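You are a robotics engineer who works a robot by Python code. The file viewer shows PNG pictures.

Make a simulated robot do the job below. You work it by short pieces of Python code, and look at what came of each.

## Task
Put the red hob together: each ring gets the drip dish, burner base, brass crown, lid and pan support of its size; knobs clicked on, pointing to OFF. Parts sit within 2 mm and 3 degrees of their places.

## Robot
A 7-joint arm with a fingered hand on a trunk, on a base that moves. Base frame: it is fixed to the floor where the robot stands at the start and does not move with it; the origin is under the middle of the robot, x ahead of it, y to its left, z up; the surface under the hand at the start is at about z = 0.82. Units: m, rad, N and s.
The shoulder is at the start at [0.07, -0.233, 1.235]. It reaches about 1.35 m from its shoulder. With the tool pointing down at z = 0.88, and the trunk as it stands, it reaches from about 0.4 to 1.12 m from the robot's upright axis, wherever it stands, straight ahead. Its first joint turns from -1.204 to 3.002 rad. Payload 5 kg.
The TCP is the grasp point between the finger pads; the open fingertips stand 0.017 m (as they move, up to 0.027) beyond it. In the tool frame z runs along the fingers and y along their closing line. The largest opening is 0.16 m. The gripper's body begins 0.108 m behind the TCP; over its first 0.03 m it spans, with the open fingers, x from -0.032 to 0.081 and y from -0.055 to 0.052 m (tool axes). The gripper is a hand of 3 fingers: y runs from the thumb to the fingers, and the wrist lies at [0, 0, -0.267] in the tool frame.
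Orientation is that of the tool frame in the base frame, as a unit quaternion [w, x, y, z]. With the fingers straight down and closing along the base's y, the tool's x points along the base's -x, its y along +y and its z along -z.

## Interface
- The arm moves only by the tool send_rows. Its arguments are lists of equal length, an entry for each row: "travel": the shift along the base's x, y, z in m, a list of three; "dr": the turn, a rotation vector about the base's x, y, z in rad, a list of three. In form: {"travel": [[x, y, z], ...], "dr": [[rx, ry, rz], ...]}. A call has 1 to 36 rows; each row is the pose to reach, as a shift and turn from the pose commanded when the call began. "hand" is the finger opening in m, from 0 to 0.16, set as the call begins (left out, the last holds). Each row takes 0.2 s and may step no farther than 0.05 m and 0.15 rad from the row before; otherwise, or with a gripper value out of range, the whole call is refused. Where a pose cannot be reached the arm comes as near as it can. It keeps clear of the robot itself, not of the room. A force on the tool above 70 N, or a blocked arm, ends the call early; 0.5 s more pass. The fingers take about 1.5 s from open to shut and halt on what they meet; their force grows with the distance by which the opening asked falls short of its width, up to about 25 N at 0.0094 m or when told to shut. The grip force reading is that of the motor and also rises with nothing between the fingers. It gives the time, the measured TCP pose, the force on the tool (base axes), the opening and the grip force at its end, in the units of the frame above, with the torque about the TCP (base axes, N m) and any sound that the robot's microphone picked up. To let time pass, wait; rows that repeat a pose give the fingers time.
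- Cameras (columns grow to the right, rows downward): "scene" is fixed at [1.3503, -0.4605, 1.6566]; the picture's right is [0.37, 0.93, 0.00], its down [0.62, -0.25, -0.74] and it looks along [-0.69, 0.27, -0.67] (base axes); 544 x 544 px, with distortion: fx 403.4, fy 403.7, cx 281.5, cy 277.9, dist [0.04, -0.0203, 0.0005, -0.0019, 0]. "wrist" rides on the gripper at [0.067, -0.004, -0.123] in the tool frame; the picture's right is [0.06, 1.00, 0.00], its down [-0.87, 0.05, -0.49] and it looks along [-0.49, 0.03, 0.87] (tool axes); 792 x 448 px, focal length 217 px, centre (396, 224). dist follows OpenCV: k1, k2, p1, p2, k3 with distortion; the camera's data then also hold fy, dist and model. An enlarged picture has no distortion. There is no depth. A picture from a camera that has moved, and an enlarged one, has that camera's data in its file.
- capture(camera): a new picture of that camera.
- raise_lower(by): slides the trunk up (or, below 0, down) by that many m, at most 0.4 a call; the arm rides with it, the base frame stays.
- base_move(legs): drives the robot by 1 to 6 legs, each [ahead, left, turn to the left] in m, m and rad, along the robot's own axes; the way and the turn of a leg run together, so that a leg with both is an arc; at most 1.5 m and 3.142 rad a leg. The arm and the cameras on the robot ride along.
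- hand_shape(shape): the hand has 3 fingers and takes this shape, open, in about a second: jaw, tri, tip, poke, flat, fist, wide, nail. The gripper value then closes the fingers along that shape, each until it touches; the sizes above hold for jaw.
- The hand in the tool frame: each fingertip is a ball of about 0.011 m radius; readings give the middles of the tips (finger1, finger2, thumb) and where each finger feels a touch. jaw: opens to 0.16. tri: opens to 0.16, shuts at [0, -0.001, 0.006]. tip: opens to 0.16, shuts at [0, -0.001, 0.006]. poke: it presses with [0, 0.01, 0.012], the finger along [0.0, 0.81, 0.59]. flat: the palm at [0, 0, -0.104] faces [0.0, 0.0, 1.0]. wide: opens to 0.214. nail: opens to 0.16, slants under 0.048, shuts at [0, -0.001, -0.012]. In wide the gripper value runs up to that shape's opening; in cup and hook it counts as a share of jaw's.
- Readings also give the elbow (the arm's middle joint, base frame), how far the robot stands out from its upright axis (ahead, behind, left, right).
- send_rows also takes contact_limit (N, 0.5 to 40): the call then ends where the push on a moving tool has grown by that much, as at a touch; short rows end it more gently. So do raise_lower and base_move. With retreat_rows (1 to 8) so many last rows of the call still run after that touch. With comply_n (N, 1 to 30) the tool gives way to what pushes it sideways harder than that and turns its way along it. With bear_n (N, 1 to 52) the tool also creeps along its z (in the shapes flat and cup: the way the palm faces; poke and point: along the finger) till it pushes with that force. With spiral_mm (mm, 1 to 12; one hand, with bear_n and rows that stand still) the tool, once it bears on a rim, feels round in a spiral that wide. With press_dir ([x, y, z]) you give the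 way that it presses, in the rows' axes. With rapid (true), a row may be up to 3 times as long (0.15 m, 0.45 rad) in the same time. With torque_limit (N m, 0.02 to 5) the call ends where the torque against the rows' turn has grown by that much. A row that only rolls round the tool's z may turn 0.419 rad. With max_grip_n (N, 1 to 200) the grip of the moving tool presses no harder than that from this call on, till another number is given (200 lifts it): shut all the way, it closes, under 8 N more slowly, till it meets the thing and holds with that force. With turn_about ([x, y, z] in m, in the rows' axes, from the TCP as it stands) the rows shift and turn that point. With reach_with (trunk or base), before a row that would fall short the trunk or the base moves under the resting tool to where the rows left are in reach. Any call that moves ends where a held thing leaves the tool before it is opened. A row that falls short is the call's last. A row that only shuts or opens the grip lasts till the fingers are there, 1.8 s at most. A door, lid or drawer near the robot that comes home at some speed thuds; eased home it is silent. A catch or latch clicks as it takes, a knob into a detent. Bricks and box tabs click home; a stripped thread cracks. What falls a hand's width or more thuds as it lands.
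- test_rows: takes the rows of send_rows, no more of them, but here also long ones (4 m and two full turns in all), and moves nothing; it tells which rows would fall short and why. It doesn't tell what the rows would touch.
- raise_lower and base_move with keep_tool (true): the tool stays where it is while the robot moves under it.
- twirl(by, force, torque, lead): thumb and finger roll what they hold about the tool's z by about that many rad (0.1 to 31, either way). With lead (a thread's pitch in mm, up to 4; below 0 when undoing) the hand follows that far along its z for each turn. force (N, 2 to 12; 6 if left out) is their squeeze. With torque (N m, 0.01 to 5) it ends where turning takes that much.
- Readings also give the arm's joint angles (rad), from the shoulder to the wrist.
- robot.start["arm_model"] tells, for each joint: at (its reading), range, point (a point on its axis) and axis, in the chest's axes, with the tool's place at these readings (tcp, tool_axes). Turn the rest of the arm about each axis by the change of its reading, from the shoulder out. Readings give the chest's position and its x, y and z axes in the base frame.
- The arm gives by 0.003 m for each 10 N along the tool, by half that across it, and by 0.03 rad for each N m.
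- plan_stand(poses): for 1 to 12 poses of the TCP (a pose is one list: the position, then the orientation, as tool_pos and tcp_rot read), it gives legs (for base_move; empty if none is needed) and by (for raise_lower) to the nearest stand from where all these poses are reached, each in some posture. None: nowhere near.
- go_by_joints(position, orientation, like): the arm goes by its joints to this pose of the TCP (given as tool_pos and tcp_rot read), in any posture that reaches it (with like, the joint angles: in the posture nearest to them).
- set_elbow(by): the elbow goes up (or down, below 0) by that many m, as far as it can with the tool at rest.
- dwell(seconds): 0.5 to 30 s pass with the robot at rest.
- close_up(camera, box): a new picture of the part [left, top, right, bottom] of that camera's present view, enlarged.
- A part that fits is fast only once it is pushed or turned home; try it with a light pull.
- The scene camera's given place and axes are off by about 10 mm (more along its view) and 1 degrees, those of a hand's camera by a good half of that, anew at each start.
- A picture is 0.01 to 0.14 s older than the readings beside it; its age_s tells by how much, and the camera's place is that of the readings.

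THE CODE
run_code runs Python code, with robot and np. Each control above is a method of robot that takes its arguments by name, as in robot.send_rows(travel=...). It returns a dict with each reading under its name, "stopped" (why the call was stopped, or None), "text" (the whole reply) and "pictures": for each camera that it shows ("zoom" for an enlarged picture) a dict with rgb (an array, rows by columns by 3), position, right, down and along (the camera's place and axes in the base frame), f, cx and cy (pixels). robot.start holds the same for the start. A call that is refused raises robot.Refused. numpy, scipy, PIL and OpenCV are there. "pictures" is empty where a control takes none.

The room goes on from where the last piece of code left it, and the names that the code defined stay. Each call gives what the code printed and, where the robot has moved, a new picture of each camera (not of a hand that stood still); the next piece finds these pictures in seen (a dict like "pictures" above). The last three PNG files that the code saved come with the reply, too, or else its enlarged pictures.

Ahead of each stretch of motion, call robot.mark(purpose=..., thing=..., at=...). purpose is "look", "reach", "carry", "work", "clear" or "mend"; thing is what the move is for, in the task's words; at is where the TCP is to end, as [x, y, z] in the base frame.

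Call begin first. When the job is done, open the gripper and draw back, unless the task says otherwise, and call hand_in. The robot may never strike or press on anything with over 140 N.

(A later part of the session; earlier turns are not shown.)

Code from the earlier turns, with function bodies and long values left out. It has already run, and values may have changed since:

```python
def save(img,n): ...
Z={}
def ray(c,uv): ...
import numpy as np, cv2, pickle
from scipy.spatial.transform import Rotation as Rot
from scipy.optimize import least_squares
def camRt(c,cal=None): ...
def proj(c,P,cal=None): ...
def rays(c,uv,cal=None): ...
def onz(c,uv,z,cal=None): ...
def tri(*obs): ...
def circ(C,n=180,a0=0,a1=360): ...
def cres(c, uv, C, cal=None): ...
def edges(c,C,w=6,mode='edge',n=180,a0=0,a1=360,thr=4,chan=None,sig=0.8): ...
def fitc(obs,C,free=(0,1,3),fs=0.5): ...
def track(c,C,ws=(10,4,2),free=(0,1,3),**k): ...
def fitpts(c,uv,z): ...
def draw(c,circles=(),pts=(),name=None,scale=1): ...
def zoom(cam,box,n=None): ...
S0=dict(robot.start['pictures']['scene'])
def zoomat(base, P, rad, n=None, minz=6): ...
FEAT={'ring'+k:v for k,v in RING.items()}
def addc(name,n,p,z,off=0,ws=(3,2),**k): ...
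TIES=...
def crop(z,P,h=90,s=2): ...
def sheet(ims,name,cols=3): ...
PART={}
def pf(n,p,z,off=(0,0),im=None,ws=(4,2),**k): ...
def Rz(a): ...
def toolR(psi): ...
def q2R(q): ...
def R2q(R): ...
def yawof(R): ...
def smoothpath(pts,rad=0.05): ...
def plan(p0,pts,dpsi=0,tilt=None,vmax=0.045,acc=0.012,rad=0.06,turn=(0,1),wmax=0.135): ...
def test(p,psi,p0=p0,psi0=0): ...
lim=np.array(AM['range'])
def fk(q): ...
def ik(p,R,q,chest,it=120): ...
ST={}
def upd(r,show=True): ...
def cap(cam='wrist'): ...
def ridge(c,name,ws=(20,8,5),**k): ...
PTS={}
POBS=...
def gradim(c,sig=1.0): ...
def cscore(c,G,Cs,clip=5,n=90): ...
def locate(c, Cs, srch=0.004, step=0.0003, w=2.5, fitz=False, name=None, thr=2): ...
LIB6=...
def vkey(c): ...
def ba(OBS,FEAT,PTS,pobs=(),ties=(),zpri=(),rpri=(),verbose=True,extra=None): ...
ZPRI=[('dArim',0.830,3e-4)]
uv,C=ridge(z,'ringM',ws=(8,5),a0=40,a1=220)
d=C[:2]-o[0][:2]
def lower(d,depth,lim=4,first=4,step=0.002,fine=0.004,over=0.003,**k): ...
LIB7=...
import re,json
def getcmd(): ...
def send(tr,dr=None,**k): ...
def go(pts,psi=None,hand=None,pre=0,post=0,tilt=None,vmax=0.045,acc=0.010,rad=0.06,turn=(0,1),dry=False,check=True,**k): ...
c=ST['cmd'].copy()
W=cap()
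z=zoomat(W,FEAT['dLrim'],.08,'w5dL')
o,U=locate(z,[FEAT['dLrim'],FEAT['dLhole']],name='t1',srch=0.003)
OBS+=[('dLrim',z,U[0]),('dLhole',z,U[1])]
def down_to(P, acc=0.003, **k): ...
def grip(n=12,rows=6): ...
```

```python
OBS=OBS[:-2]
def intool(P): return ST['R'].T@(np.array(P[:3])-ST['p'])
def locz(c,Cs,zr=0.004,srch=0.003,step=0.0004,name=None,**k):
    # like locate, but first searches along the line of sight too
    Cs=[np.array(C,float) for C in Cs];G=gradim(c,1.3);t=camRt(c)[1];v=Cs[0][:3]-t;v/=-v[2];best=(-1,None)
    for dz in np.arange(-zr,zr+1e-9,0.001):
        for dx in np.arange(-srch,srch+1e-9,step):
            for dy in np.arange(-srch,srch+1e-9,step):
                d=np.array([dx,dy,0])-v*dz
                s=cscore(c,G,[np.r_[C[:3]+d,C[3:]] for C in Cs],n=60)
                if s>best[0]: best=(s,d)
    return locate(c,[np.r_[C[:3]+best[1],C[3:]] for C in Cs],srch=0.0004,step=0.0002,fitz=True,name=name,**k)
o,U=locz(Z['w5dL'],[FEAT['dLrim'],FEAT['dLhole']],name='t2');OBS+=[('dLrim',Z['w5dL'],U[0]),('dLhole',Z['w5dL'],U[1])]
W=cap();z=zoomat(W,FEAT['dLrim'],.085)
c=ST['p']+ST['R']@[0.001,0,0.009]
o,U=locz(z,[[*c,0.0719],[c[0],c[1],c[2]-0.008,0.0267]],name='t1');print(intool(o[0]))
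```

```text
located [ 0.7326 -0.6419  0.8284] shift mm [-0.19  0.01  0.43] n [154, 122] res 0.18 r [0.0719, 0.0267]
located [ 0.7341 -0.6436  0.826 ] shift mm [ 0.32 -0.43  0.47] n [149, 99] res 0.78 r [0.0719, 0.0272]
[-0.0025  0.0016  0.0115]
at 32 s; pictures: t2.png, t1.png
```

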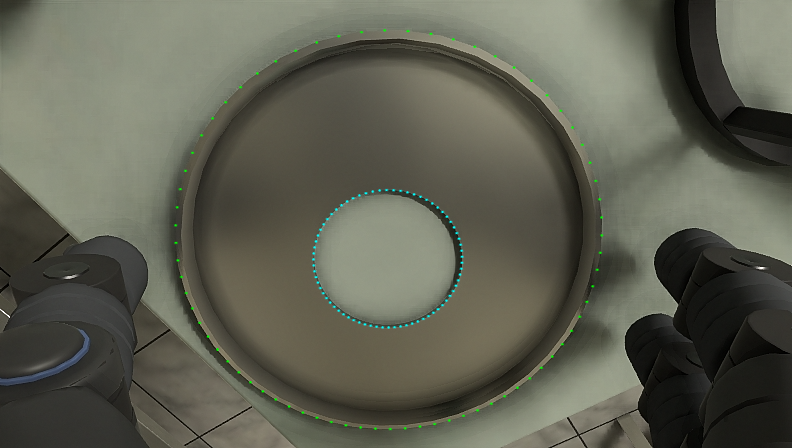

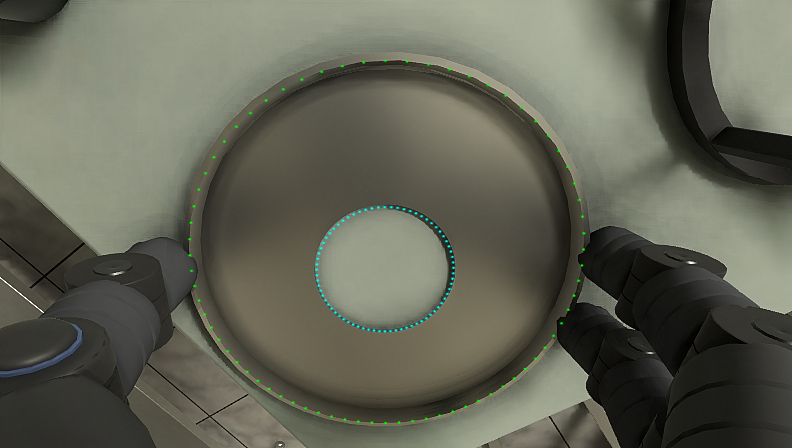

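```python
def dishmodel(c,R,rh): return [[c[0],c[1],c[2],R],[c[0],c[1],c[2],R-0.002],[c[0],c[1],c[2]-0.008,rh]]
o,U=locz(z,dishmodel(ST['p']+ST['R']@[0.001,0,0.009],0.0719,0.0267),zr=0.002,name='t1',w=2);off=intool(o[0]);print(off)
def carry(T,psi,zc,zh,rad=0.045,turn=(.1,.8),vmax=0.045,post=1,**k):
    c=ST['cmd'];return go([(c[0],c[1],zc),(T[0],T[1],zc),(T[0],T[1],zh)],psi=psi,rad=rad,turn=turn,vmax=vmax,post=post,**k)
T=FEAT['ringL'][:2]-(toolR(20)@off)[:2]
robot.mark(purpose='carry',thing='large drip dish',at=[T[0],T[1],0.898])
r=carry(T,20,0.965,0.920,acc=0.007,rad=0.04)
W=cap();z=zoomat(W,FEAT['ringL'],.095,'w6L')
uv,C=ridge(z,'ringL',ws=(20,8,5),a0=110,a1=290);print('ring',len(uv),C);OBS.append(('ringL',z,uv))
o,U=locz(z,dishmodel(ST['p']+ST['R']@off,0.0719,0.0267),zr=0.001,srch=0.002,w=2);print(intool(o[0]))
draw(z,o+[C,[C[0],C[1],C[2]+.015,.0257]],name='t2')
```

```text
located [ 0.7324 -0.6426  0.8298] shift mm [-0.17 -0.09  0.27] n [133, 154, 149] res 0.16 r [0.0719, 0.0699, 0.0267]
[-0.0006  0.0013  0.0077]
t 36.9 p [0.5382 0.021  0.9204] psi 19.9 tilt [ 0.38 -0.17] F [0.0, -0.3, -1.0] T [0.03, 0.01, 0.03] w 0.1359 ff 12.7 stop: None
   tips [[0.0147, 0.0776, 0.0065], [-0.0147, 0.078, 0.007], [0.0006, -0.0803, 0.0056]] q [1.485, 0.284, -2.04, 2.012, -1.148, -0.286, 1.337]
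    {'touch': [[0.0153, 0.0692, 0.0078], [-0.0126, 0.0697, 0.0068], [0.0014, -0.0708, 0.0068]], "joints allow a turn about the tool's z of": [1.745, -4.538]}
   p-cmd mm [-1.8  0.9  0.4]
ring 160 [0.5378 0.022  0.8794 0.0812]
located [0.5378 0.0229 0.9121] shift mm [ 0.18 -0.23  0.4 ] n [127, 134, 164] res 0.30 r [0.0719, 0.0699, 0.0267]
[-0.0002  0.0019  0.0083]
at 37 s; pictures: scene, wrist, t1.png, t2.png
```

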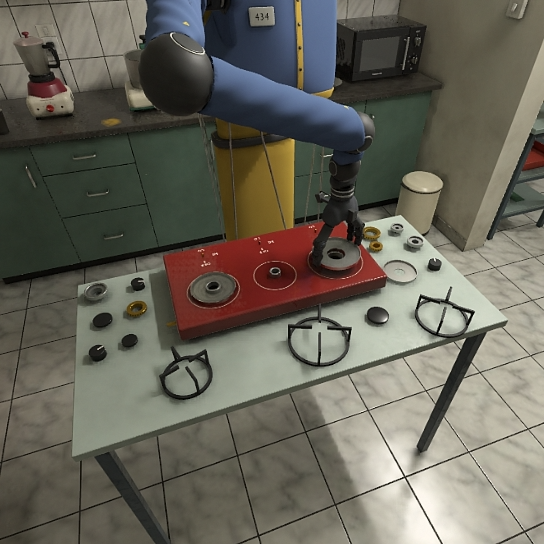

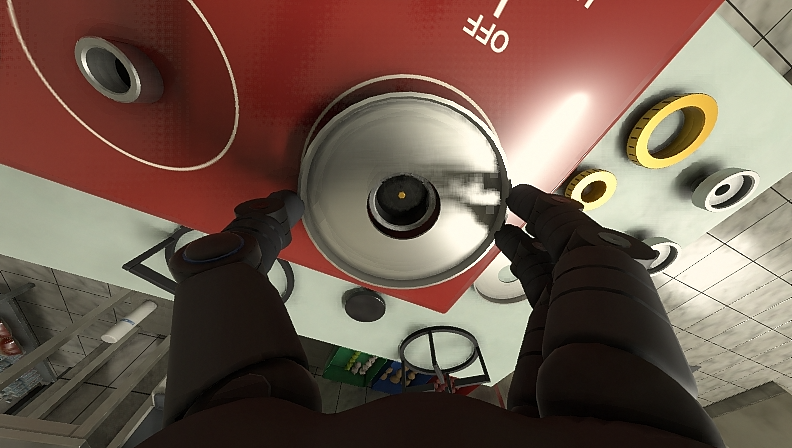

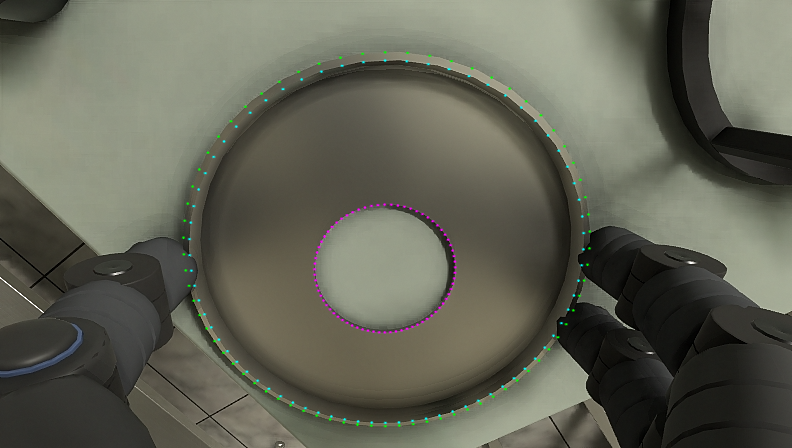

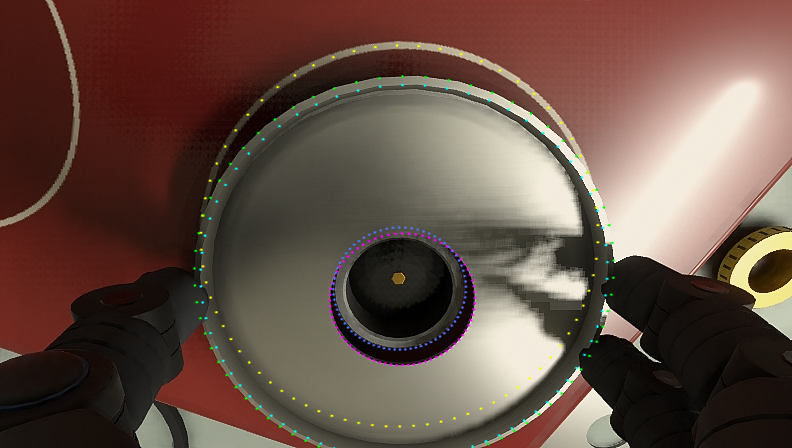

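```python
W6=W
z2=zoomat(W,FEAT['ringS'],.07,'w6S');uv,C2=ridge(z2,'ringS',ws=(15,8,5));print('ringS',len(uv),C2);OBS.append(('ringS',z2,uv))
for n in ['cL','cS','bS']: zoomat(W,PART[n][:3],.045,'w6'+n)
zoomat(W,FEAT['colS'],.03,'w6colS')
d=C[:2]-o[0][:2];print(d)
robot.mark(purpose='carry',thing='large drip dish',at=[0.5382,0.020,0.898])
r=lower(d,o[0][2]-0.010-C[2],first=2)
sheet([Z['w6'+n]['rgb'] for n in ['cL','cS','bS','colS']],'t1',2)
```

```text
ringS 162 [ 0.531  -0.1673  0.8793  0.0612]
[ 0.     -0.0008]
t 41.0 p [0.5401 0.0193 0.8976] psi 20.0 tilt [ 0.02 -0.11] F [-1.0, 2.4, 0.6] T [-0.13, -0.06, -0.02] w 0.1363 ff 12.5 stop: stopped in row 18: the force on the tool changed by as much as was asked; the commanded pose now lies on the row's line, as far along as the tool got
   tips [[0.0147, 0.0776, 0.0065], [-0.0147, 0.078, 0.007], [0.0006, -0.0803, 0.0056]] q [1.464, 0.279, -2.063, 1.984, -1.124, -0.305, 1.316]
    {'touch': [[0.0149, 0.0695, 0.0067], [-0.0131, 0.0703, 0.0069], [0.0014, -0.0717, 0.0069]], "joints allow a turn about the tool's z of": [1.745, -4.363], 'stopped in row 18': "the force on the tool changed by as much as was asked; the commanded pose now lies on the row's line, as far along as the tool got"}
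   cmd (read back) [0.5397 0.0194 0.8971] planned [0.54   0.0193 0.894 ]
   p-cmd mm [ 0.4 -0.1  0.5]
at 41 s; pictures: scene, wrist, t1.png
```

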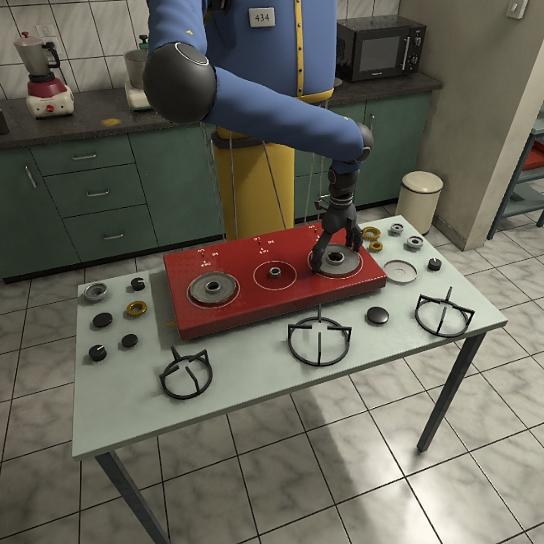

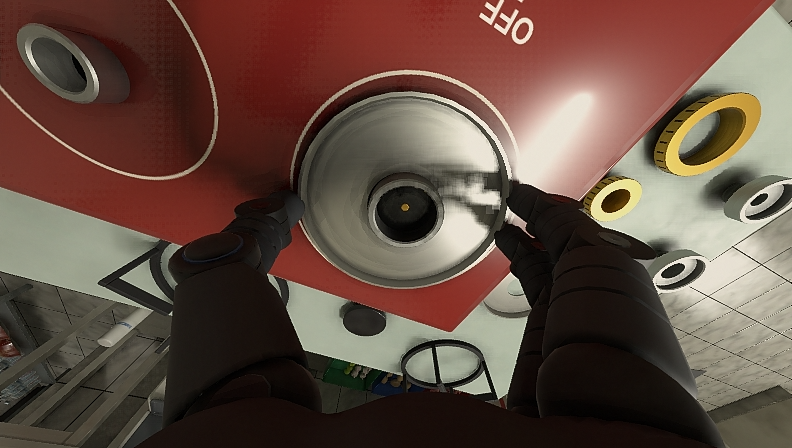

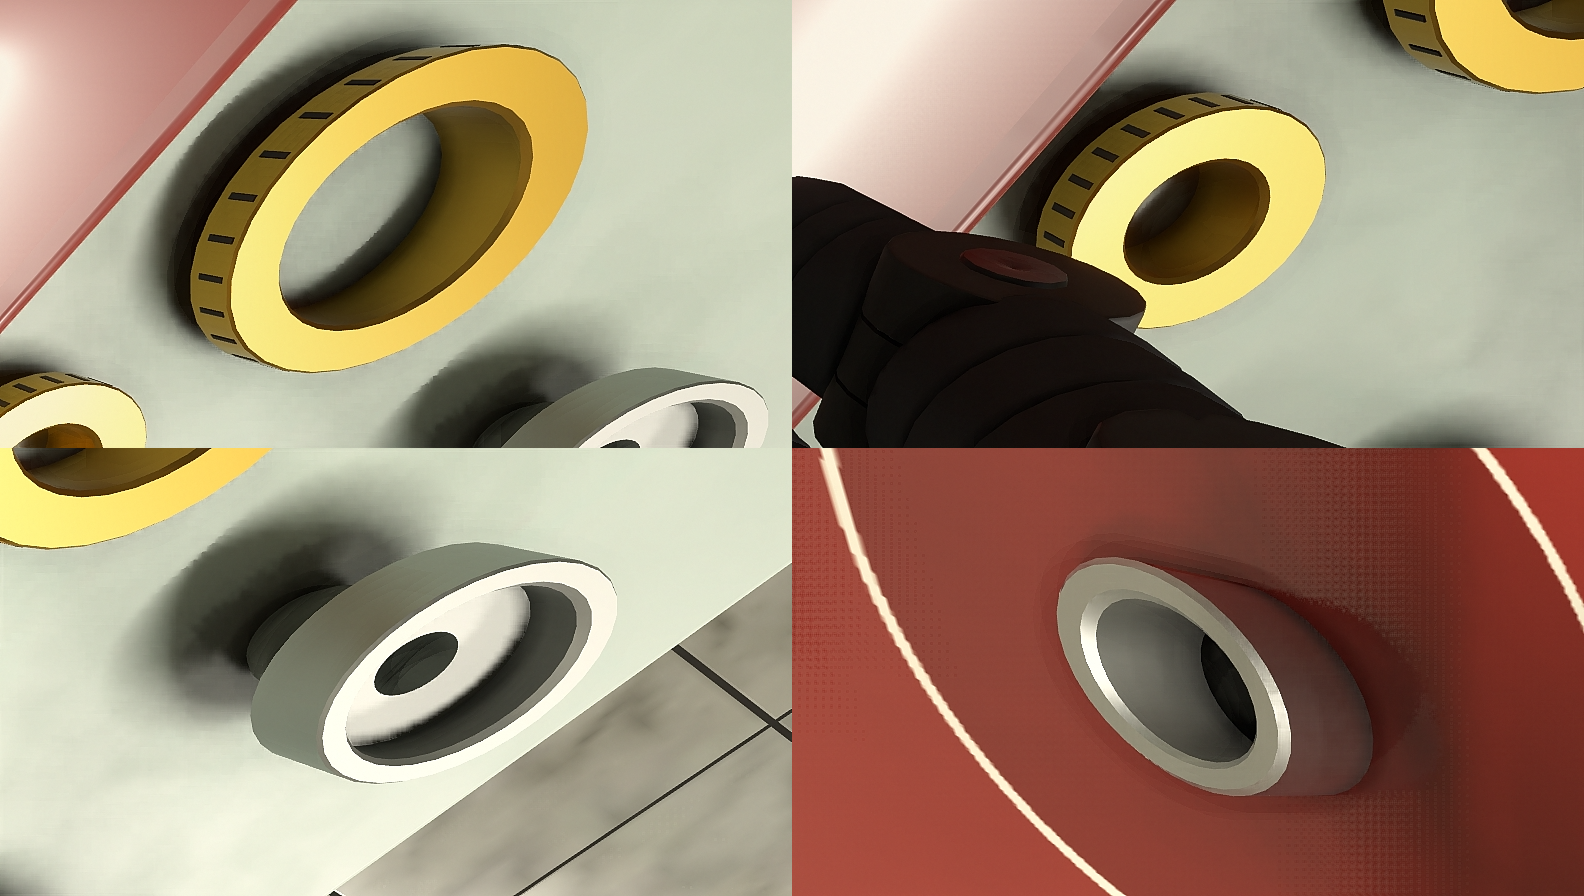

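```python
LIB6=LIB6.replace('[4e-4,4e-4,4e-4,1e-3,1e-3,1e-3]','[8e-4,8e-4,8e-4,2e-3,2e-3,2e-3]');exec(LIB6)
ba(OBS,FEAT,PTS,POBS,TIES,ZPRI)
c=ST['cmd'].copy()
robot.mark(purpose='clear',thing='large drip dish',at=[c[0],c[1],0.925])
r=go([(c[0],c[1],0.922)],hand=0.156,pre=2,acc=0.012)
P=FEAT['dBrim']
robot.mark(purpose='reach',thing='small drip dish',at=[P[0],P[1],0.8375])
r=go([(c[0],c[1],0.94),(P[0],P[1],0.94),(P[0],P[1],0.852)],psi=60,hand=0.12,turn=(0,.7),rad=0.04)
W=cap();z=zoomat(W,P,.065,'w7dB')
o,U=locz(z,dishmodel(P,0.0518,0.0167),zr=0.002,w=2,name='t1')
```

```text
cal {'scene': array([-0.0012, -0.0016, -0.004 , -0.008 , -0.008 ,  0.0048]), 'wrist': array([-0.0051,  0.0022, -0.0036,  0.0029, -0.0063, -0.0032])}
sd [0.0024 0.001  0.0026 0.0007 0.0018 0.0015 0.001  0.001  0.0006 0.0013 0.0016 0.0022]
views (mm, mrad)
 [[-0.2  0.9 -0.1 -0.1 -1.4  1.5]
 [ 0.1 -0.8  0.6  0.7  0.2 -1. ]
 [ 0.1 -0.4 -0.9  1.4 -0.3  0.4]
 [ 0.3  0.7 -0.5 -0.7  0.7  0.2]
 [-0.3 -0.4  0.9 -0.7  0.5 -1.3]
 [-0.2  0.2  0.  -0.3 -0.2  0. ]]
colL [0.5403 0.0211 0.8943 0.0254] [0.85, 0.64]
colM [ 0.5265 -0.35    0.8943  0.021 ] [0.27, 0.21]
colS [ 0.5334 -0.1695  0.8943  0.0158] [0.58, 0.54]
dAhole [ 0.7506 -0.303   0.8218  0.0215] [0.7, 0.47, 0.36, 0.63]
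dArim [ 0.7509 -0.3034  0.83    0.0621] [0.33, 0.28, 0.25, 0.3]
dBhole [0.6067 0.2155 0.8219 0.0167] [0.39, 0.26]
dBrim [0.6068 0.2155 0.8299 0.0519] [1.79, 0.63]
dLhole [ 0.733  -0.6439  0.8219  0.0268] [0.14, 0.17, 0.3, 0.36]
dLrim [ 0.733  -0.6439  0.83    0.0721] [0.19, 0.27, 0.23, 0.33]
ringL [0.5403 0.0207 0.8795 0.0814] [0.1, 0.09, 0.52]
ringM [ 0.5264 -0.3502  0.8794  0.0714] [0.12, 0.08, 0.22, 0.22]
ringS [ 0.5331 -0.1697  0.8795  0.0614] [0.1, 0.1, 0.08, 0.1]
t 43.3 p [0.5401 0.0185 0.9217] psi 20.0 tilt [0.09 0.13] F [-0.1, 1.1, 0.0] T [0.0, -0.03, 0.05] w 0.1564 ff 0.0 stop: None
   tips [[0.0149, 0.0889, 0.0068], [-0.0144, 0.0888, 0.0064], [-0.0002, -0.0903, 0.0051]] q [1.491, 0.284, -2.04, 2.012, -1.152, -0.278, 1.339]
    {"joints allow a turn about the tool's z of": [1.745, -4.538]}
   p-cmd mm [ 0.4 -0.9 -0.3]
t 46.3 p [0.6082 0.2158 0.8518] psi 60.2 tilt [ 0.06 -0.1 ] F [0.2, 0.8, -0.7] T [-0.03, -0.01, 0.01] w 0.1202 ff 0.1 stop: None
   tips [[0.0151, 0.0714, 0.0072], [-0.0152, 0.0705, 0.0069], [-0.0005, -0.0722, 0.0055]] q [1.436, -0.086, -2.093, 1.534, -1.058, -0.12, 0.574]
    {"joints allow a turn about the tool's z of": [2.618, -3.84]}
   p-cmd mm [ 1.4  0.3 -0.2]
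located [0.6073 0.2134 0.8311] shift mm [-0.01  0.12  0.21] n [179, 169, 180] res 0.18 r [0.0518, 0.0498, 0.0167]
at 46 s; pictures: scene, wrist, t1.png
```

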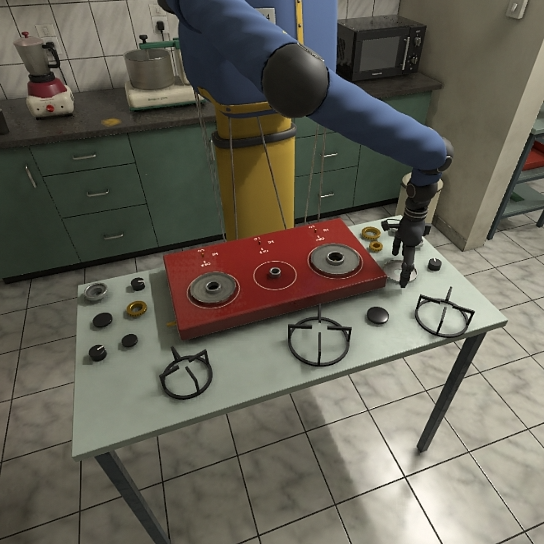

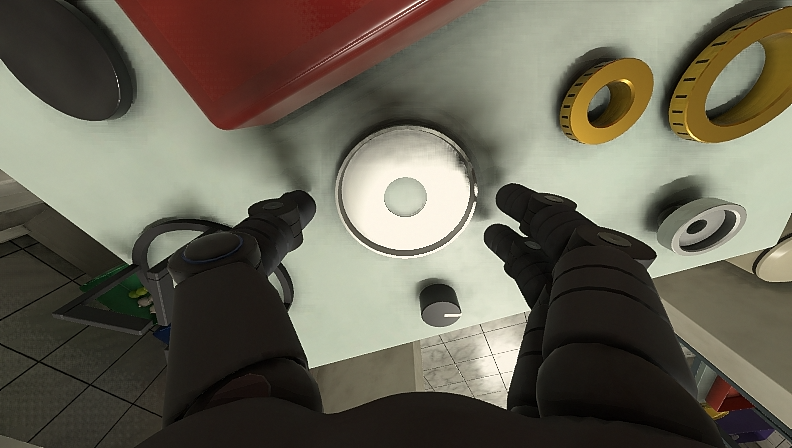

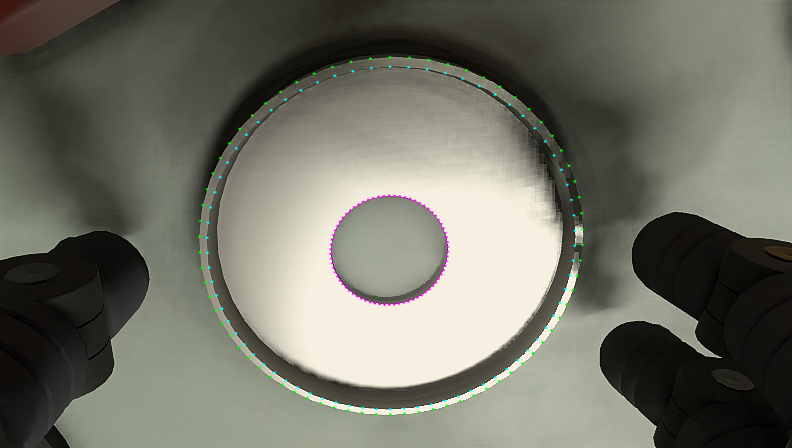

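```python
OBS+=[('dBrim',z,U[0]),('dBhole',z,U[2])];W7=W
for n in ['cS','bM','k3']: zoomat(W,PART[n][:3]+[0,0,.002],.04,'w7'+n)
def down_cmd(P,acc=0.003,**k): return go([np.array(P)],acc=acc,check=False,**k)
robot.mark(purpose='reach',thing='small drip dish',at=[o[0][0],o[0][1],0.8384])
r=down_cmd([o[0][0],o[0][1],0.8384])
r=grip(12,6)
assert r['finger_force']>6 and 0.085<r['gripper_width']<0.106
W=cap();z=zoomat(W,P,.065)
o,U=locz(z,dishmodel(ST['p']+ST['R']@[0,0,0.008],0.0518,0.0167),zr=0.002,w=2);off=intool(o[0]);print(off)
T=FEAT['ringS'][:2]-(toolR(20)@off)[:2]
robot.mark(purpose='carry',thing='small drip dish',at=[T[0],T[1],0.898])
r=carry(T,20,0.96,0.922,acc=0.007,rad=0.04)
W=cap();z=zoomat(W,FEAT['ringS'],.075,'w8S')
uv,C=ridge(z,'ringS',ws=(20,8,5),a0=110,a1=290);print('ring',len(uv),C);OBS.append(('ringS',z,uv))
o,U=locz(z,dishmodel(ST['p']+ST['R']@off,0.0518,0.0167),zr=0.001,srch=0.002,w=2);print(intool(o[0]))
draw(z,o+[C,[C[0],C[1],C[2]+.015,.0157]],name='t2')
```

```text
t 47.8 p [0.6071 0.2113 0.838 ] psi 60.2 tilt [ 0.21 -0.14] F [0.3, -0.4, -0.2] T [-0.02, -0.02, 0.03] w 0.1202 ff 0.1 stop: None
   tips [[0.0151, 0.0714, 0.0072], [-0.0152, 0.0705, 0.0069], [-0.0005, -0.0722, 0.0055]] q [1.421, -0.084, -2.101, 1.522, -1.047, -0.129, 0.564]
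    {"joints allow a turn about the tool's z of": [2.618, -3.84]}
   p-cmd mm [-0.2 -2.1 -0.4]
t 50.2 p [0.607  0.2112 0.8384] psi 60.2 tilt [ 0.11 -0.2 ] F [0.3, -0.8, 0.8] T [-0.03, -0.05, -0.04] w 0.0935 ff 11.7 stop: None
   tips [[0.0148, 0.0566, 0.0072], [-0.0144, 0.0561, 0.0046], [0.0, -0.0613, 0.0051]] q [1.422, -0.084, -2.101, 1.522, -1.047, -0.131, 0.564]
    {'mean force': [-0.02, -0.05, 0.43], 'touch': [[0.0136, 0.0485, 0.0077], [-0.0146, 0.0474, 0.0083], [-0.0016, -0.0525, 0.0084]], "joints allow a turn about the tool's z of": [2.618, -3.84]}
   p-cmd mm [-0.3 -2.2  0. ]
located [0.608  0.2119 0.8311] shift mm [ 0.19 -0.27 -0.33] n [156, 159, 180] res 0.16 r [0.0518, 0.0498, 0.0167]
[-0.0011 -0.0005  0.0073]
t 52.4 p [0.5902 0.1254 0.9603] psi 45.0 tilt [ 0.24 -0.27] F [-0.2, -0.2, -0.3] T [-0.09, -0.08, 0.02] w 0.053 ff 0.1 stop: stopped in row 9: the held thing left the tool; the commanded pose is now the measured one
   tips [[0.0146, 0.0374, 0.0066], [-0.0144, 0.0366, 0.0073], [-0.0002, -0.0397, 0.0059]] q [1.56, 0.113, -1.997, 1.848, -1.159, -0.134, 0.923]
    {"joints allow a turn about the tool's z of": [2.094, -4.189], 'stopped in row 9': 'the held thing left the tool; the commanded pose is now the measured one'}
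   cmd (read back) [0.587  0.1185 0.961 ] planned [ 0.5319 -0.1696  0.922 ]
   p-cmd mm [ 3.2  6.9 -0.7]
Traceback (most recent call last):
  File "code33", line 15, in <module>
    uv,C=ridge(z,'ringS',ws=(20,8,5),a0=110,a1=290);print('ring',len(uv),C);OBS.append(('ringS',z,uv))
    ^^^^
TypeError: cannot unpack non-iterable NoneType object
at 54 s; pictures: scene, wrist, 135_zoom.png, 139_zoom.png, 147_zoom.png
```

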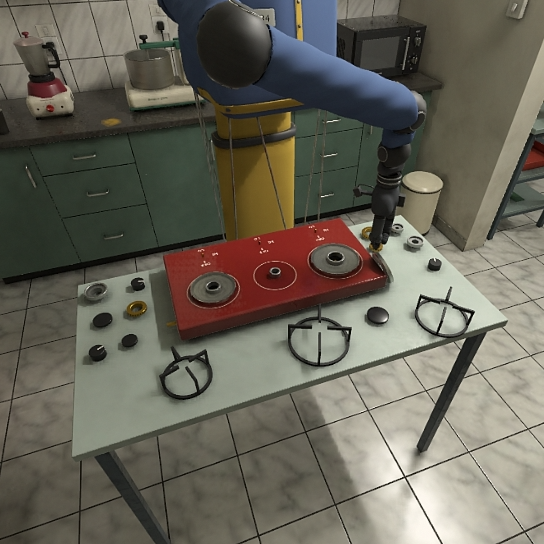

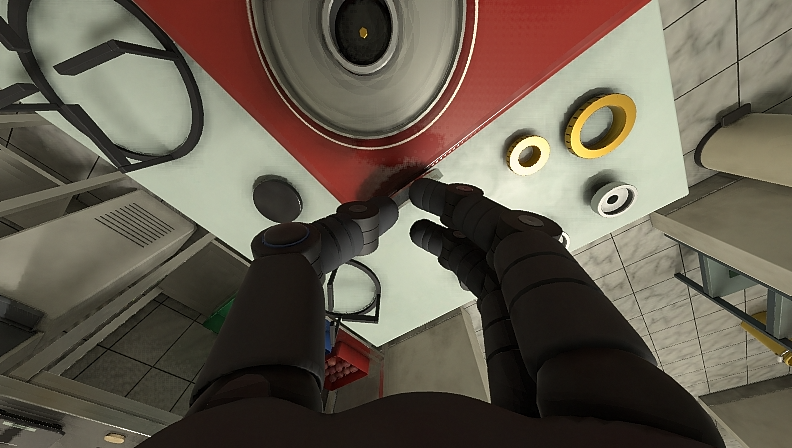

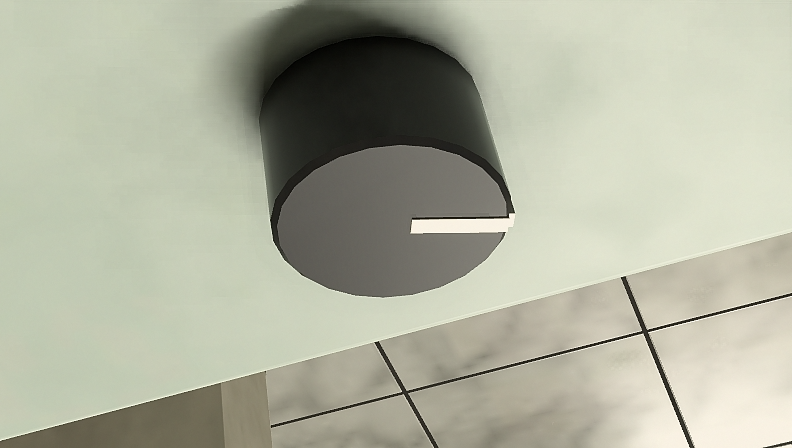

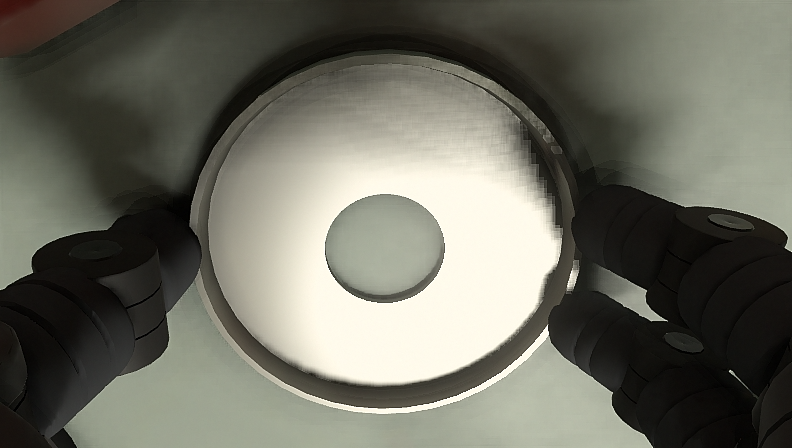

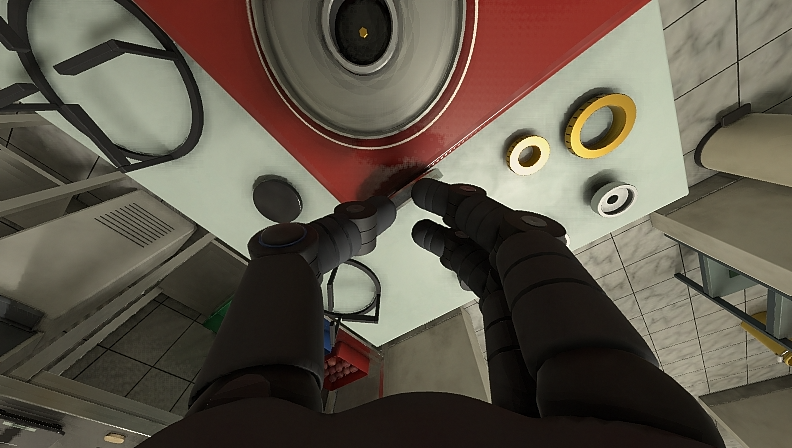

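```python
print(r['text'])
S=cap('scene');W=cap();print(W['position'])
z=zoomat(S,[0.6,0.17,0.86],.08,'s9');save(z['rgb'],'t1.png')
z=zoom('wrist',[310,130,490,240],'w9');save(z['rgb'],'t2.png')
z=zoom('scene',[330,200,490,360],'s9b');save(z['rgb'],'t3.png')
```

```text
t: 52.4
tool_pos: [0.5902, 0.1254, 0.9603]
tcp_rot: [0.003, -0.383, 0.924, 0.001]
force: [-0.2, -0.2, -0.3]
torque: [-0.09, -0.08, 0.02]
gripper_width: 0.053
finger_force: 0.1
shape: jaw
fingertips: [[0.0146, 0.0374, 0.0066], [-0.0144, 0.0366, 0.0073], [-0.0002, -0.0397, 0.0059]]
joint angles: [1.56, 0.113, -1.997, 1.848, -1.159, -0.134, 0.923]
elbow: [0.6296, -0.2632, 1.4989]
joints allow a turn about the tool's z of: [2.094, -4.189]
trunk travel left (down, up): [-0.91, 0.03]
robot x, y, heading: [0.003, 0.0027, -0.0]
stands out: [0.713, 0.28, 0.28, 0.348]
chest position: [0.0076, -0.0002, 1.5169]
chest axes: [[1.0, -0.001, -0.0051], [0.001, 1.0, -0.0006], [0.0051, 0.0006, 1.0]]
stopped in row 9: the held thing left the tool; the commanded pose is now the measured one
[0.5468 0.073  1.0823]
at 54 s; pictures: t1.png, t2.png, t3.png
```

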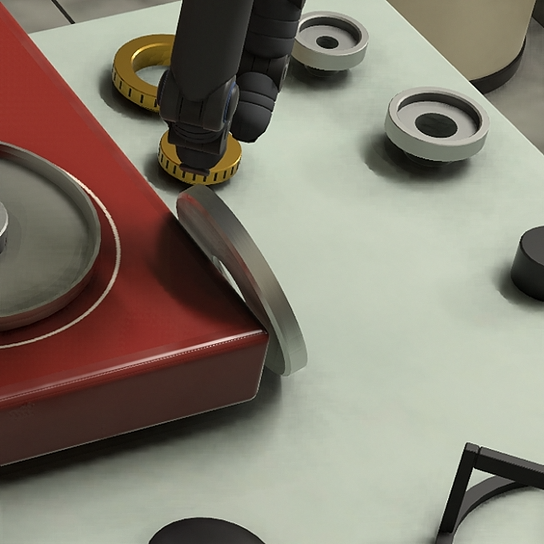

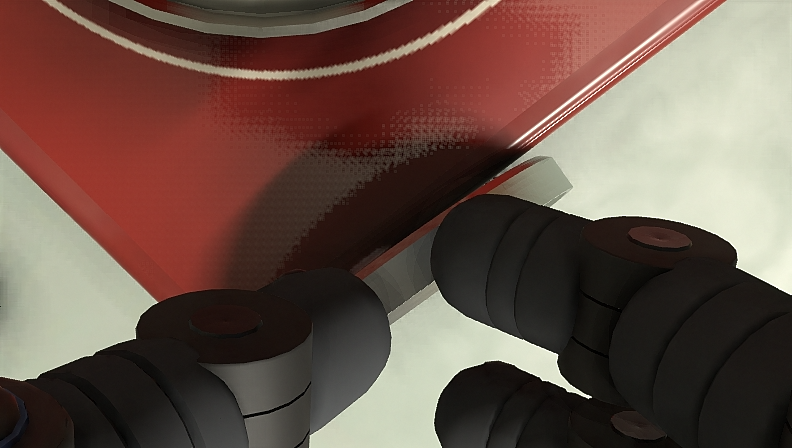

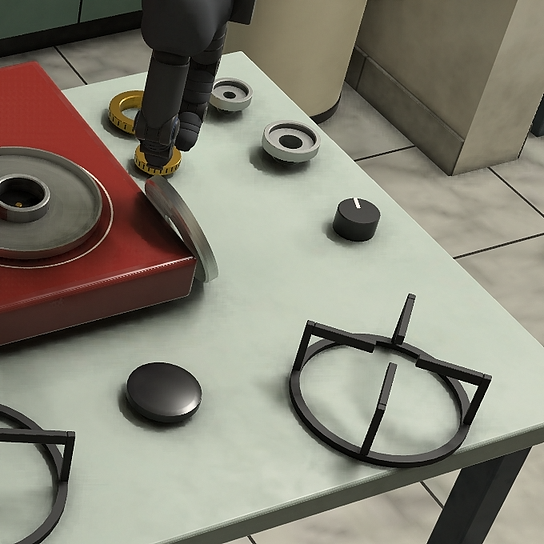

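```python
z=zoomat(S,[0.605,0.16,0.865],.02,'s9c');c=crop(z,[0.605,0.158,0.865],h=130,s=4);Z['s9d']=c
im=np.clip((c['rgb']/255.)**0.7*255,0,255).astype(np.uint8);save(im,'t1.png')
z=zoom('wrist',[335,150,467,225],'w9');im=np.clip((z['rgb']/255.)**0.7*255,0,255).astype(np.uint8);save(im,'t2.png')
```

```text
at 54 s; pictures: t1.png, t2.png
```

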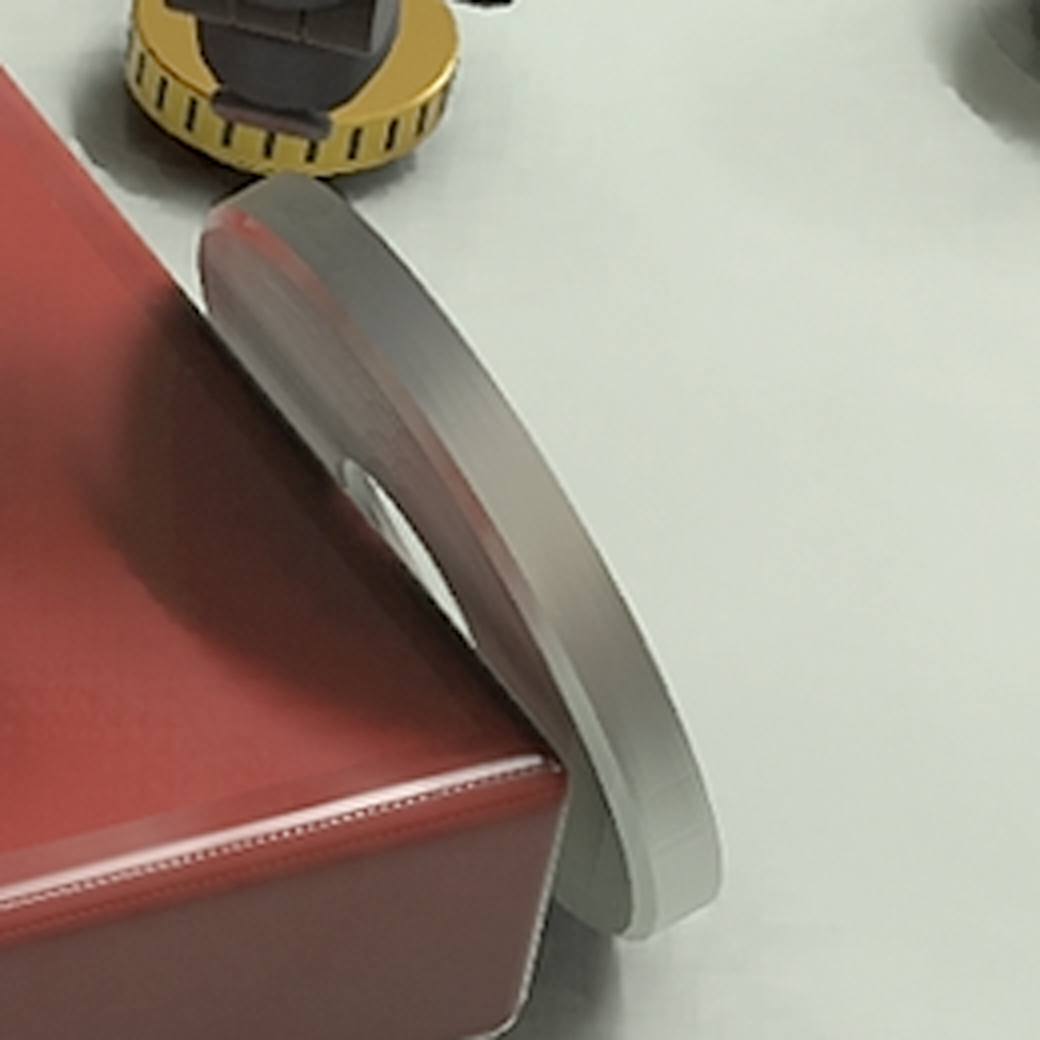

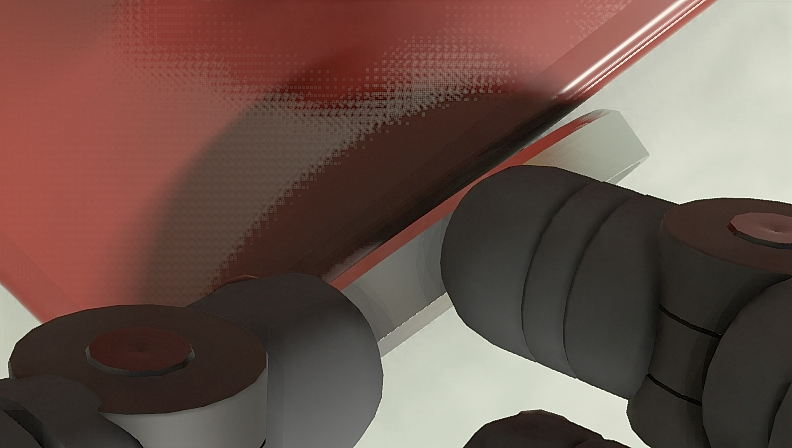

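```python
def tcirc(ctr,n,h,R,N=720):
    n=np.array(n)/np.linalg.norm(n);u=np.cross([0,0,1.],n) if abs(n[2])<.999 else np.array([1.,0,0]);u=u-n*(u@n);u/=np.linalg.norm(u);v=np.cross(n,u);a=np.linspace(0,2*np.pi,N+1)
    return ctr+n*h+R*(np.outer(np.cos(a),u)+np.outer(np.sin(a),v))
def pdist(c,P,uv):
    p=proj(c,P);uv=np.atleast_2d(uv).astype(float);k=((uv[:,None]-(p[None,:-1]+p[None,1:])/2)**2).sum(2).argmin(1)
    t=p[k+1]-p[k];t/=np.linalg.norm(t,axis=1)[:,None];d=uv-p[k];return d[:,0]*t[:,1]-d[:,1]*t[:,0]
def nvec(th,az): return np.array([np.sin(th)*np.cos(az),np.sin(th)*np.sin(az),np.cos(th)])
data=[('s9d',.010,.052,[(290,171),(335,190),(400,268),(480,372),(560,490),(640,620),(700,770),(722,870),(712,903)],3),
('s9d',0,.0505,[(203,250),(225,222),(290,280),(380,390),(470,520),(550,665),(620,830),(633,905),(620,936),(555,900)],4),
('s9d',.0015,.052,[(240,207),(310,265),(410,395),(500,530),(590,690),(650,860),(655,915)],4),
('s9d',0,.0167,[(350,458),(400,510),(445,580),(476,645)],4),
('w9',.010,.052,[(648,156),(385,350),(445,295)],3),('w9',.0015,.052,[(612,114),(520,168),(440,222),(340,290)],4)]
def f(x):
    n=nvec(x[3],x[4]);r=[pdist(Z[k],tcirc(x[:3],n,h,R),uv)/s for k,h,R,uv,s in data]
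    r.append([(min(tcirc(x[:3],n,0,.0505)[:,2].min(),tcirc(x[:3],n,.0015,.052)[:,2].min())-0.82)/.001])
    return np.concatenate(r)
res=least_squares(f,[0.605,0.15,0.868,np.radians(70),np.radians(88)],x_scale=[.001]*3+[.02]*2,loss='soft_l1');x=res.x
print(x[:3],np.degrees(x[3:]),np.round(res.fun,1));DC=x[:3].copy();DN=nvec(x[3],x[4])
draw(Z['s9d'],[],[proj(Z['s9d'],tcirc(DC,DN,h,R,90)) for h,R in [(.01,.052),(0,.0505),(0,.0167)]],name='t1')
print('hob corners',onz(Z['right'],(209,352),.8793),onz(Z['mid'],(428,139),.8793))
ch=np.array(ST['r']['chest position']);qn=np.array(ST['r']['joint angles'])
def Rgrasp(n,sgn):
    z=-np.array(n);y=np.cross([0,0,1.],n);y/=np.linalg.norm(y);y*=sgn;return np.c_[np.cross(y,z),y,z]
for sgn in (1,-1):
    Rg=Rgrasp(DN,sgn);Pg=DC+DN*0.012;print('y',Rg[:,1],'x',Rg[:,0])
    t=robot.test_rows(travel=[(Pg-ST['cmd']).tolist()],dr=[Rot.from_matrix(Rg@toolR(45).T).as_rotvec().tolist()])['text'];print(t)
    print(ik(Pg,Rg,qn,ch))
```

```text
[0.6106 0.1395 0.8663] [67.7173 87.4645] [ 0.1  1.4 -1.4 -1.   0.4  3.1  1.7  1.2  0.4 -0.  -0.1 -2.2 -2.  -0.9 -0.8 -0.7 -1.4 -0.3  1.   0.2  0.1 -0.4  0.5  1.6  0.3 -0.3  0.8 -0.5 -0.4
 -0.5  0.1  0.3  1.8  0.3  0.4  0.5 -0.  -1.2]
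hob corners [[0.6588 0.1269 0.8793]] [[0.3506 0.1402 0.8793]]
y [-0.999   0.0442  0.    ] x [-0.0168 -0.3788  0.9253]
would fall short: row 1 (row 1: joint 2, 5 at its end (1 is at the shoulder); short by 0.047 m and 0.646 rad; no clear posture reaches the last pose from here; it does with the base 0.318 m ahead and 0.318 to the left and the trunk moved by -0.3; with reach_with the robot looks for a place from which the rows are in reach)
fingertips at the last pose, as now bent (base frame): [[0.602, 0.143, 0.882], [0.599, 0.155, 0.854], [0.628, 0.149, 0.869]]
(array([ 1.683 , -0.4014, -2.5656,  0.8914, -1.1828,  1.3143, -0.1162]), np.float64(1.1591564202182363), array([0.5816, 0.0092, 1.5455]))
y [ 0.999  -0.0442 -0.    ] x [ 0.0168  0.3788 -0.9253]
would fall short: row 1 (row 1: joint 2, 5 at its end (1 is at the shoulder); short by 0.053 m and 1.361 rad; no clear posture reaches the last pose from here; with reach_with the robot looks for a place from which the rows are in reach)
fingertips at the last pose, as now bent (base frame): [[0.625, 0.153, 0.854], [0.628, 0.142, 0.882], [0.598, 0.151, 0.869]]
(array([ 1.6663, -0.4014, -2.5656,  0.8703, -1.2201,  1.3191,  2.9894]), np.float64(1.1676809098993604), array([0.582 , 0.0091, 1.537 ]))
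at 54 s; pictures: scene, wrist, t1.png
```

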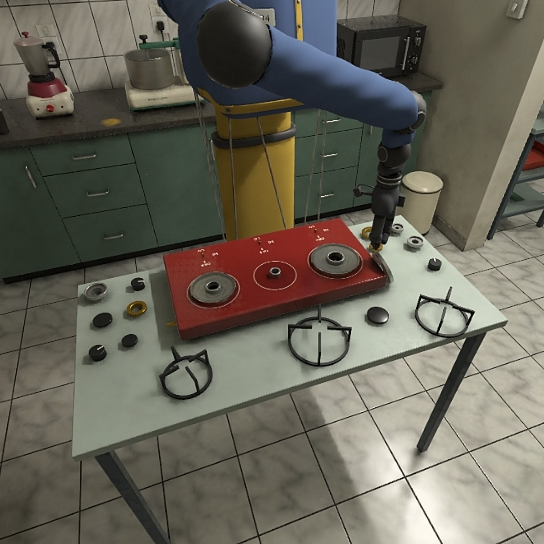

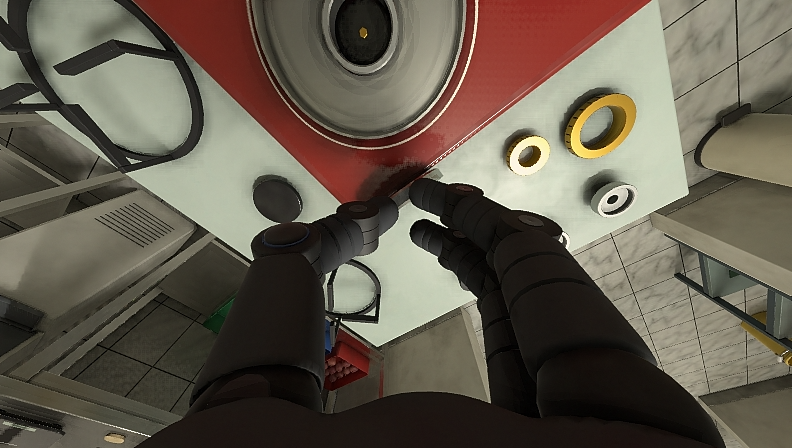

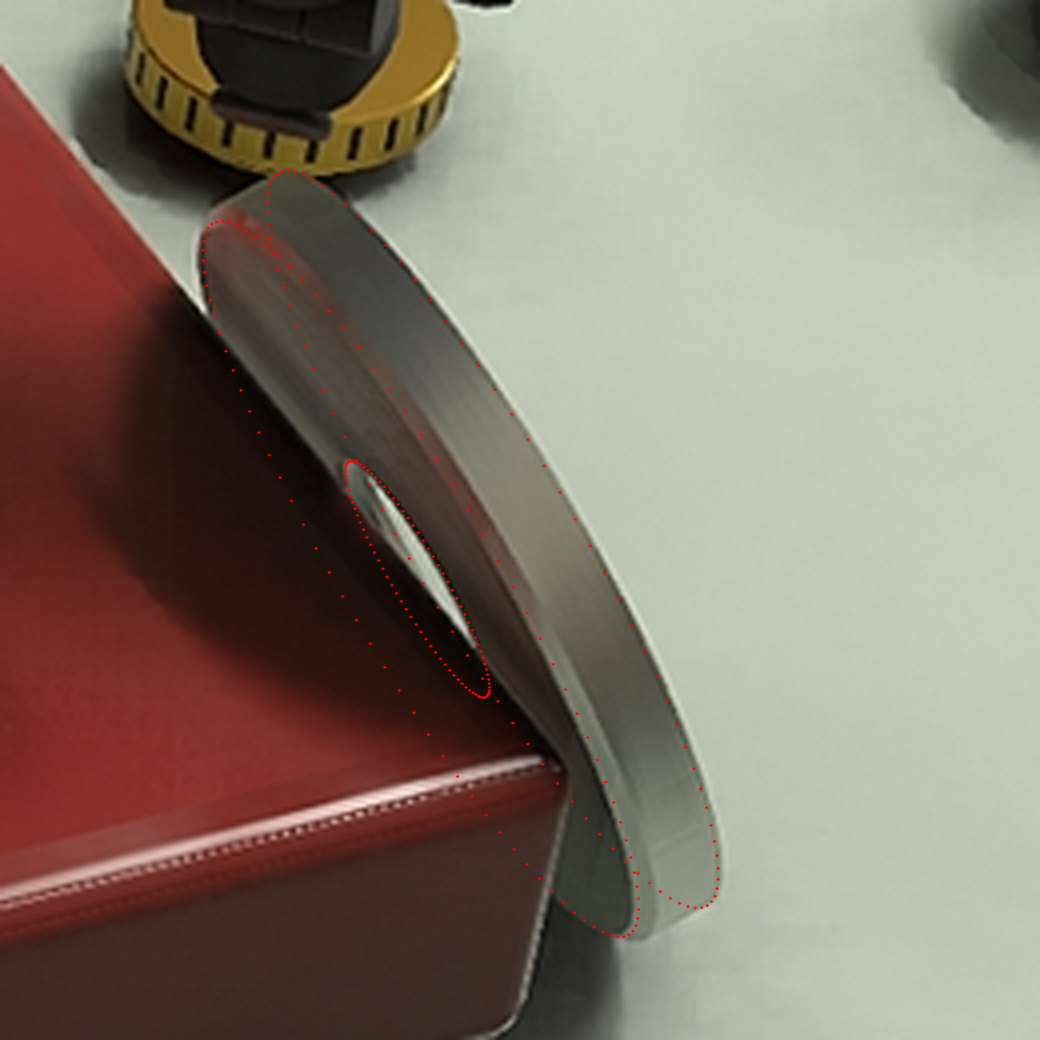

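```python
print('bin',onz(S0,[(418,236),(400,228),(433,230)],0));print('counter foot',onz(S0,[(5,278),(190,247),(385,205)],0));print('wall foot',onz(S0,[(465,247),(440,205)],0));print('leg',onz(S0,[(423,450)],0))
def ikb(p,R,q,dx,dy,hd,dz):
    B=Rz(hd);return ik(B.T@(p-[dx,dy,0]),B.T@R,q,ch+[0,0,dz],it=100)
for sgn in (1,):
  for dx,dy,hd,dz in [(0,.2,0,0),(0,.3,0,0),(0,.4,0,0),(0,.3,0,-.15),(0,.4,0,-.15),(0,0,40,0),(0,.15,20,0),(0,.25,20,0),(0,.5,0,0)]:
    out=[]
    for th in (45,55,62,68):
        n=nvec(np.radians(th),np.radians(87.5));Rg=Rgrasp(n,sgn)
        q,e,el=ikb(DC+DN*0.012,Rg,qn,dx,dy,hd,dz);q2,e2,_=ikb(DC+DN*0.012+n*.04+[0,0,.03],Rg,q,dx,dy,hd,dz)
        m=np.minimum(q-lim[:,0],lim[:,1]-q);out.append('%d:%s/%s j%d %.2f'%(th,'ok' if e<2e-3 else 'NO','ok' if e2<2e-3 else 'NO',m.argmin()+1,m.min()))
    print(sgn,dx,dy,hd,dz,out,q)
```

```text
bin [[-0.3947  1.21    0.    ]
 [-0.5208  1.1493  0.    ]
 [-0.4142  1.3482  0.    ]]
counter foot [[-0.983  -1.3935  0.    ]
 [-0.8615 -0.2691  0.    ]
 [-0.8176  1.2133  0.    ]]
wall foot [[-0.1762  1.4244  0.    ]
 [-0.6612  1.5968  0.    ]]
leg [[0.8576 0.3454 0.    ]]
1 0 0.2 0 0 ['45:ok/ok j3 0.05', '55:NO/NO j3 0.00', '62:NO/NO j2 0.00', '68:NO/NO j2 0.00'] [ 1.3358 -0.4014 -2.5656  1.0517 -1.4661  0.3889 -0.0832]
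1 0 0.3 0 0 ['45:ok/ok j3 0.02', '55:NO/NO j3 0.00', '62:NO/NO j3 0.00', '68:NO/NO j3 0.00'] [ 1.4068 -0.3909 -2.5656  1.3064 -1.4661  0.3334  0.0423]
1 0 0.4 0 0 ['45:ok/ok j3 0.00', '55:NO/NO j3 0.00', '62:NO/NO j3 0.00', '68:NO/NO j3 0.00'] [ 1.4268 -0.2316 -2.5656  1.4343 -1.4661  0.1984  0.0971]
1 0 0.3 0 -0.15 ['45:ok/ok j3 0.05', '55:NO/ok j3 0.00', '62:NO/NO j3 0.00', '68:NO/NO j2 0.00'] [ 1.7056 -0.4014 -2.5656  1.6162 -1.4661  0.4691  0.1042]
1 0 0.4 0 -0.15 ['45:ok/ok j3 0.00', '55:NO/NO j3 0.00', '62:NO/NO j3 0.00', '68:NO/NO j3 0.00'] [ 1.71   -0.248  -2.5656  1.7369 -1.4661  0.3238  0.1531]
1 0 0 40 0 ['45:ok/ok j3 0.05', '55:NO/NO j3 0.00', '62:NO/NO j3 0.00', '68:NO/NO j3 0.00'] [ 1.4128 -0.1024 -2.5656  1.21   -1.4661  0.7195  0.1038]
1 0 0.15 20 0 ['45:ok/ok j3 0.03', '55:NO/NO j3 0.00', '62:NO/NO j3 0.00', '68:NO/NO j3 0.00'] [ 1.4153 -0.2627 -2.5656  1.2901 -1.4661  0.5419  0.1111]
1 0 0.25 20 0 ['45:ok/ok j3 0.02', '55:NO/NO j3 0.00', '62:NO/NO j3 0.00', '68:NO/NO j3 0.00'] [ 1.4277 -0.094  -2.5656  1.4631 -1.4661  0.3903  0.2164]
1 0 0.5 0 0 ['45:NO/NO j3 0.00', '55:NO/NO j3 0.00', '62:NO/NO j3 0.00', '68:NO/NO j3 0.00'] [ 1.4336 -0.0673 -2.5656  1.511  -1.4661  0.0508  0.1057]
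at 54 s; pictures: none, as the robot has not moved
```

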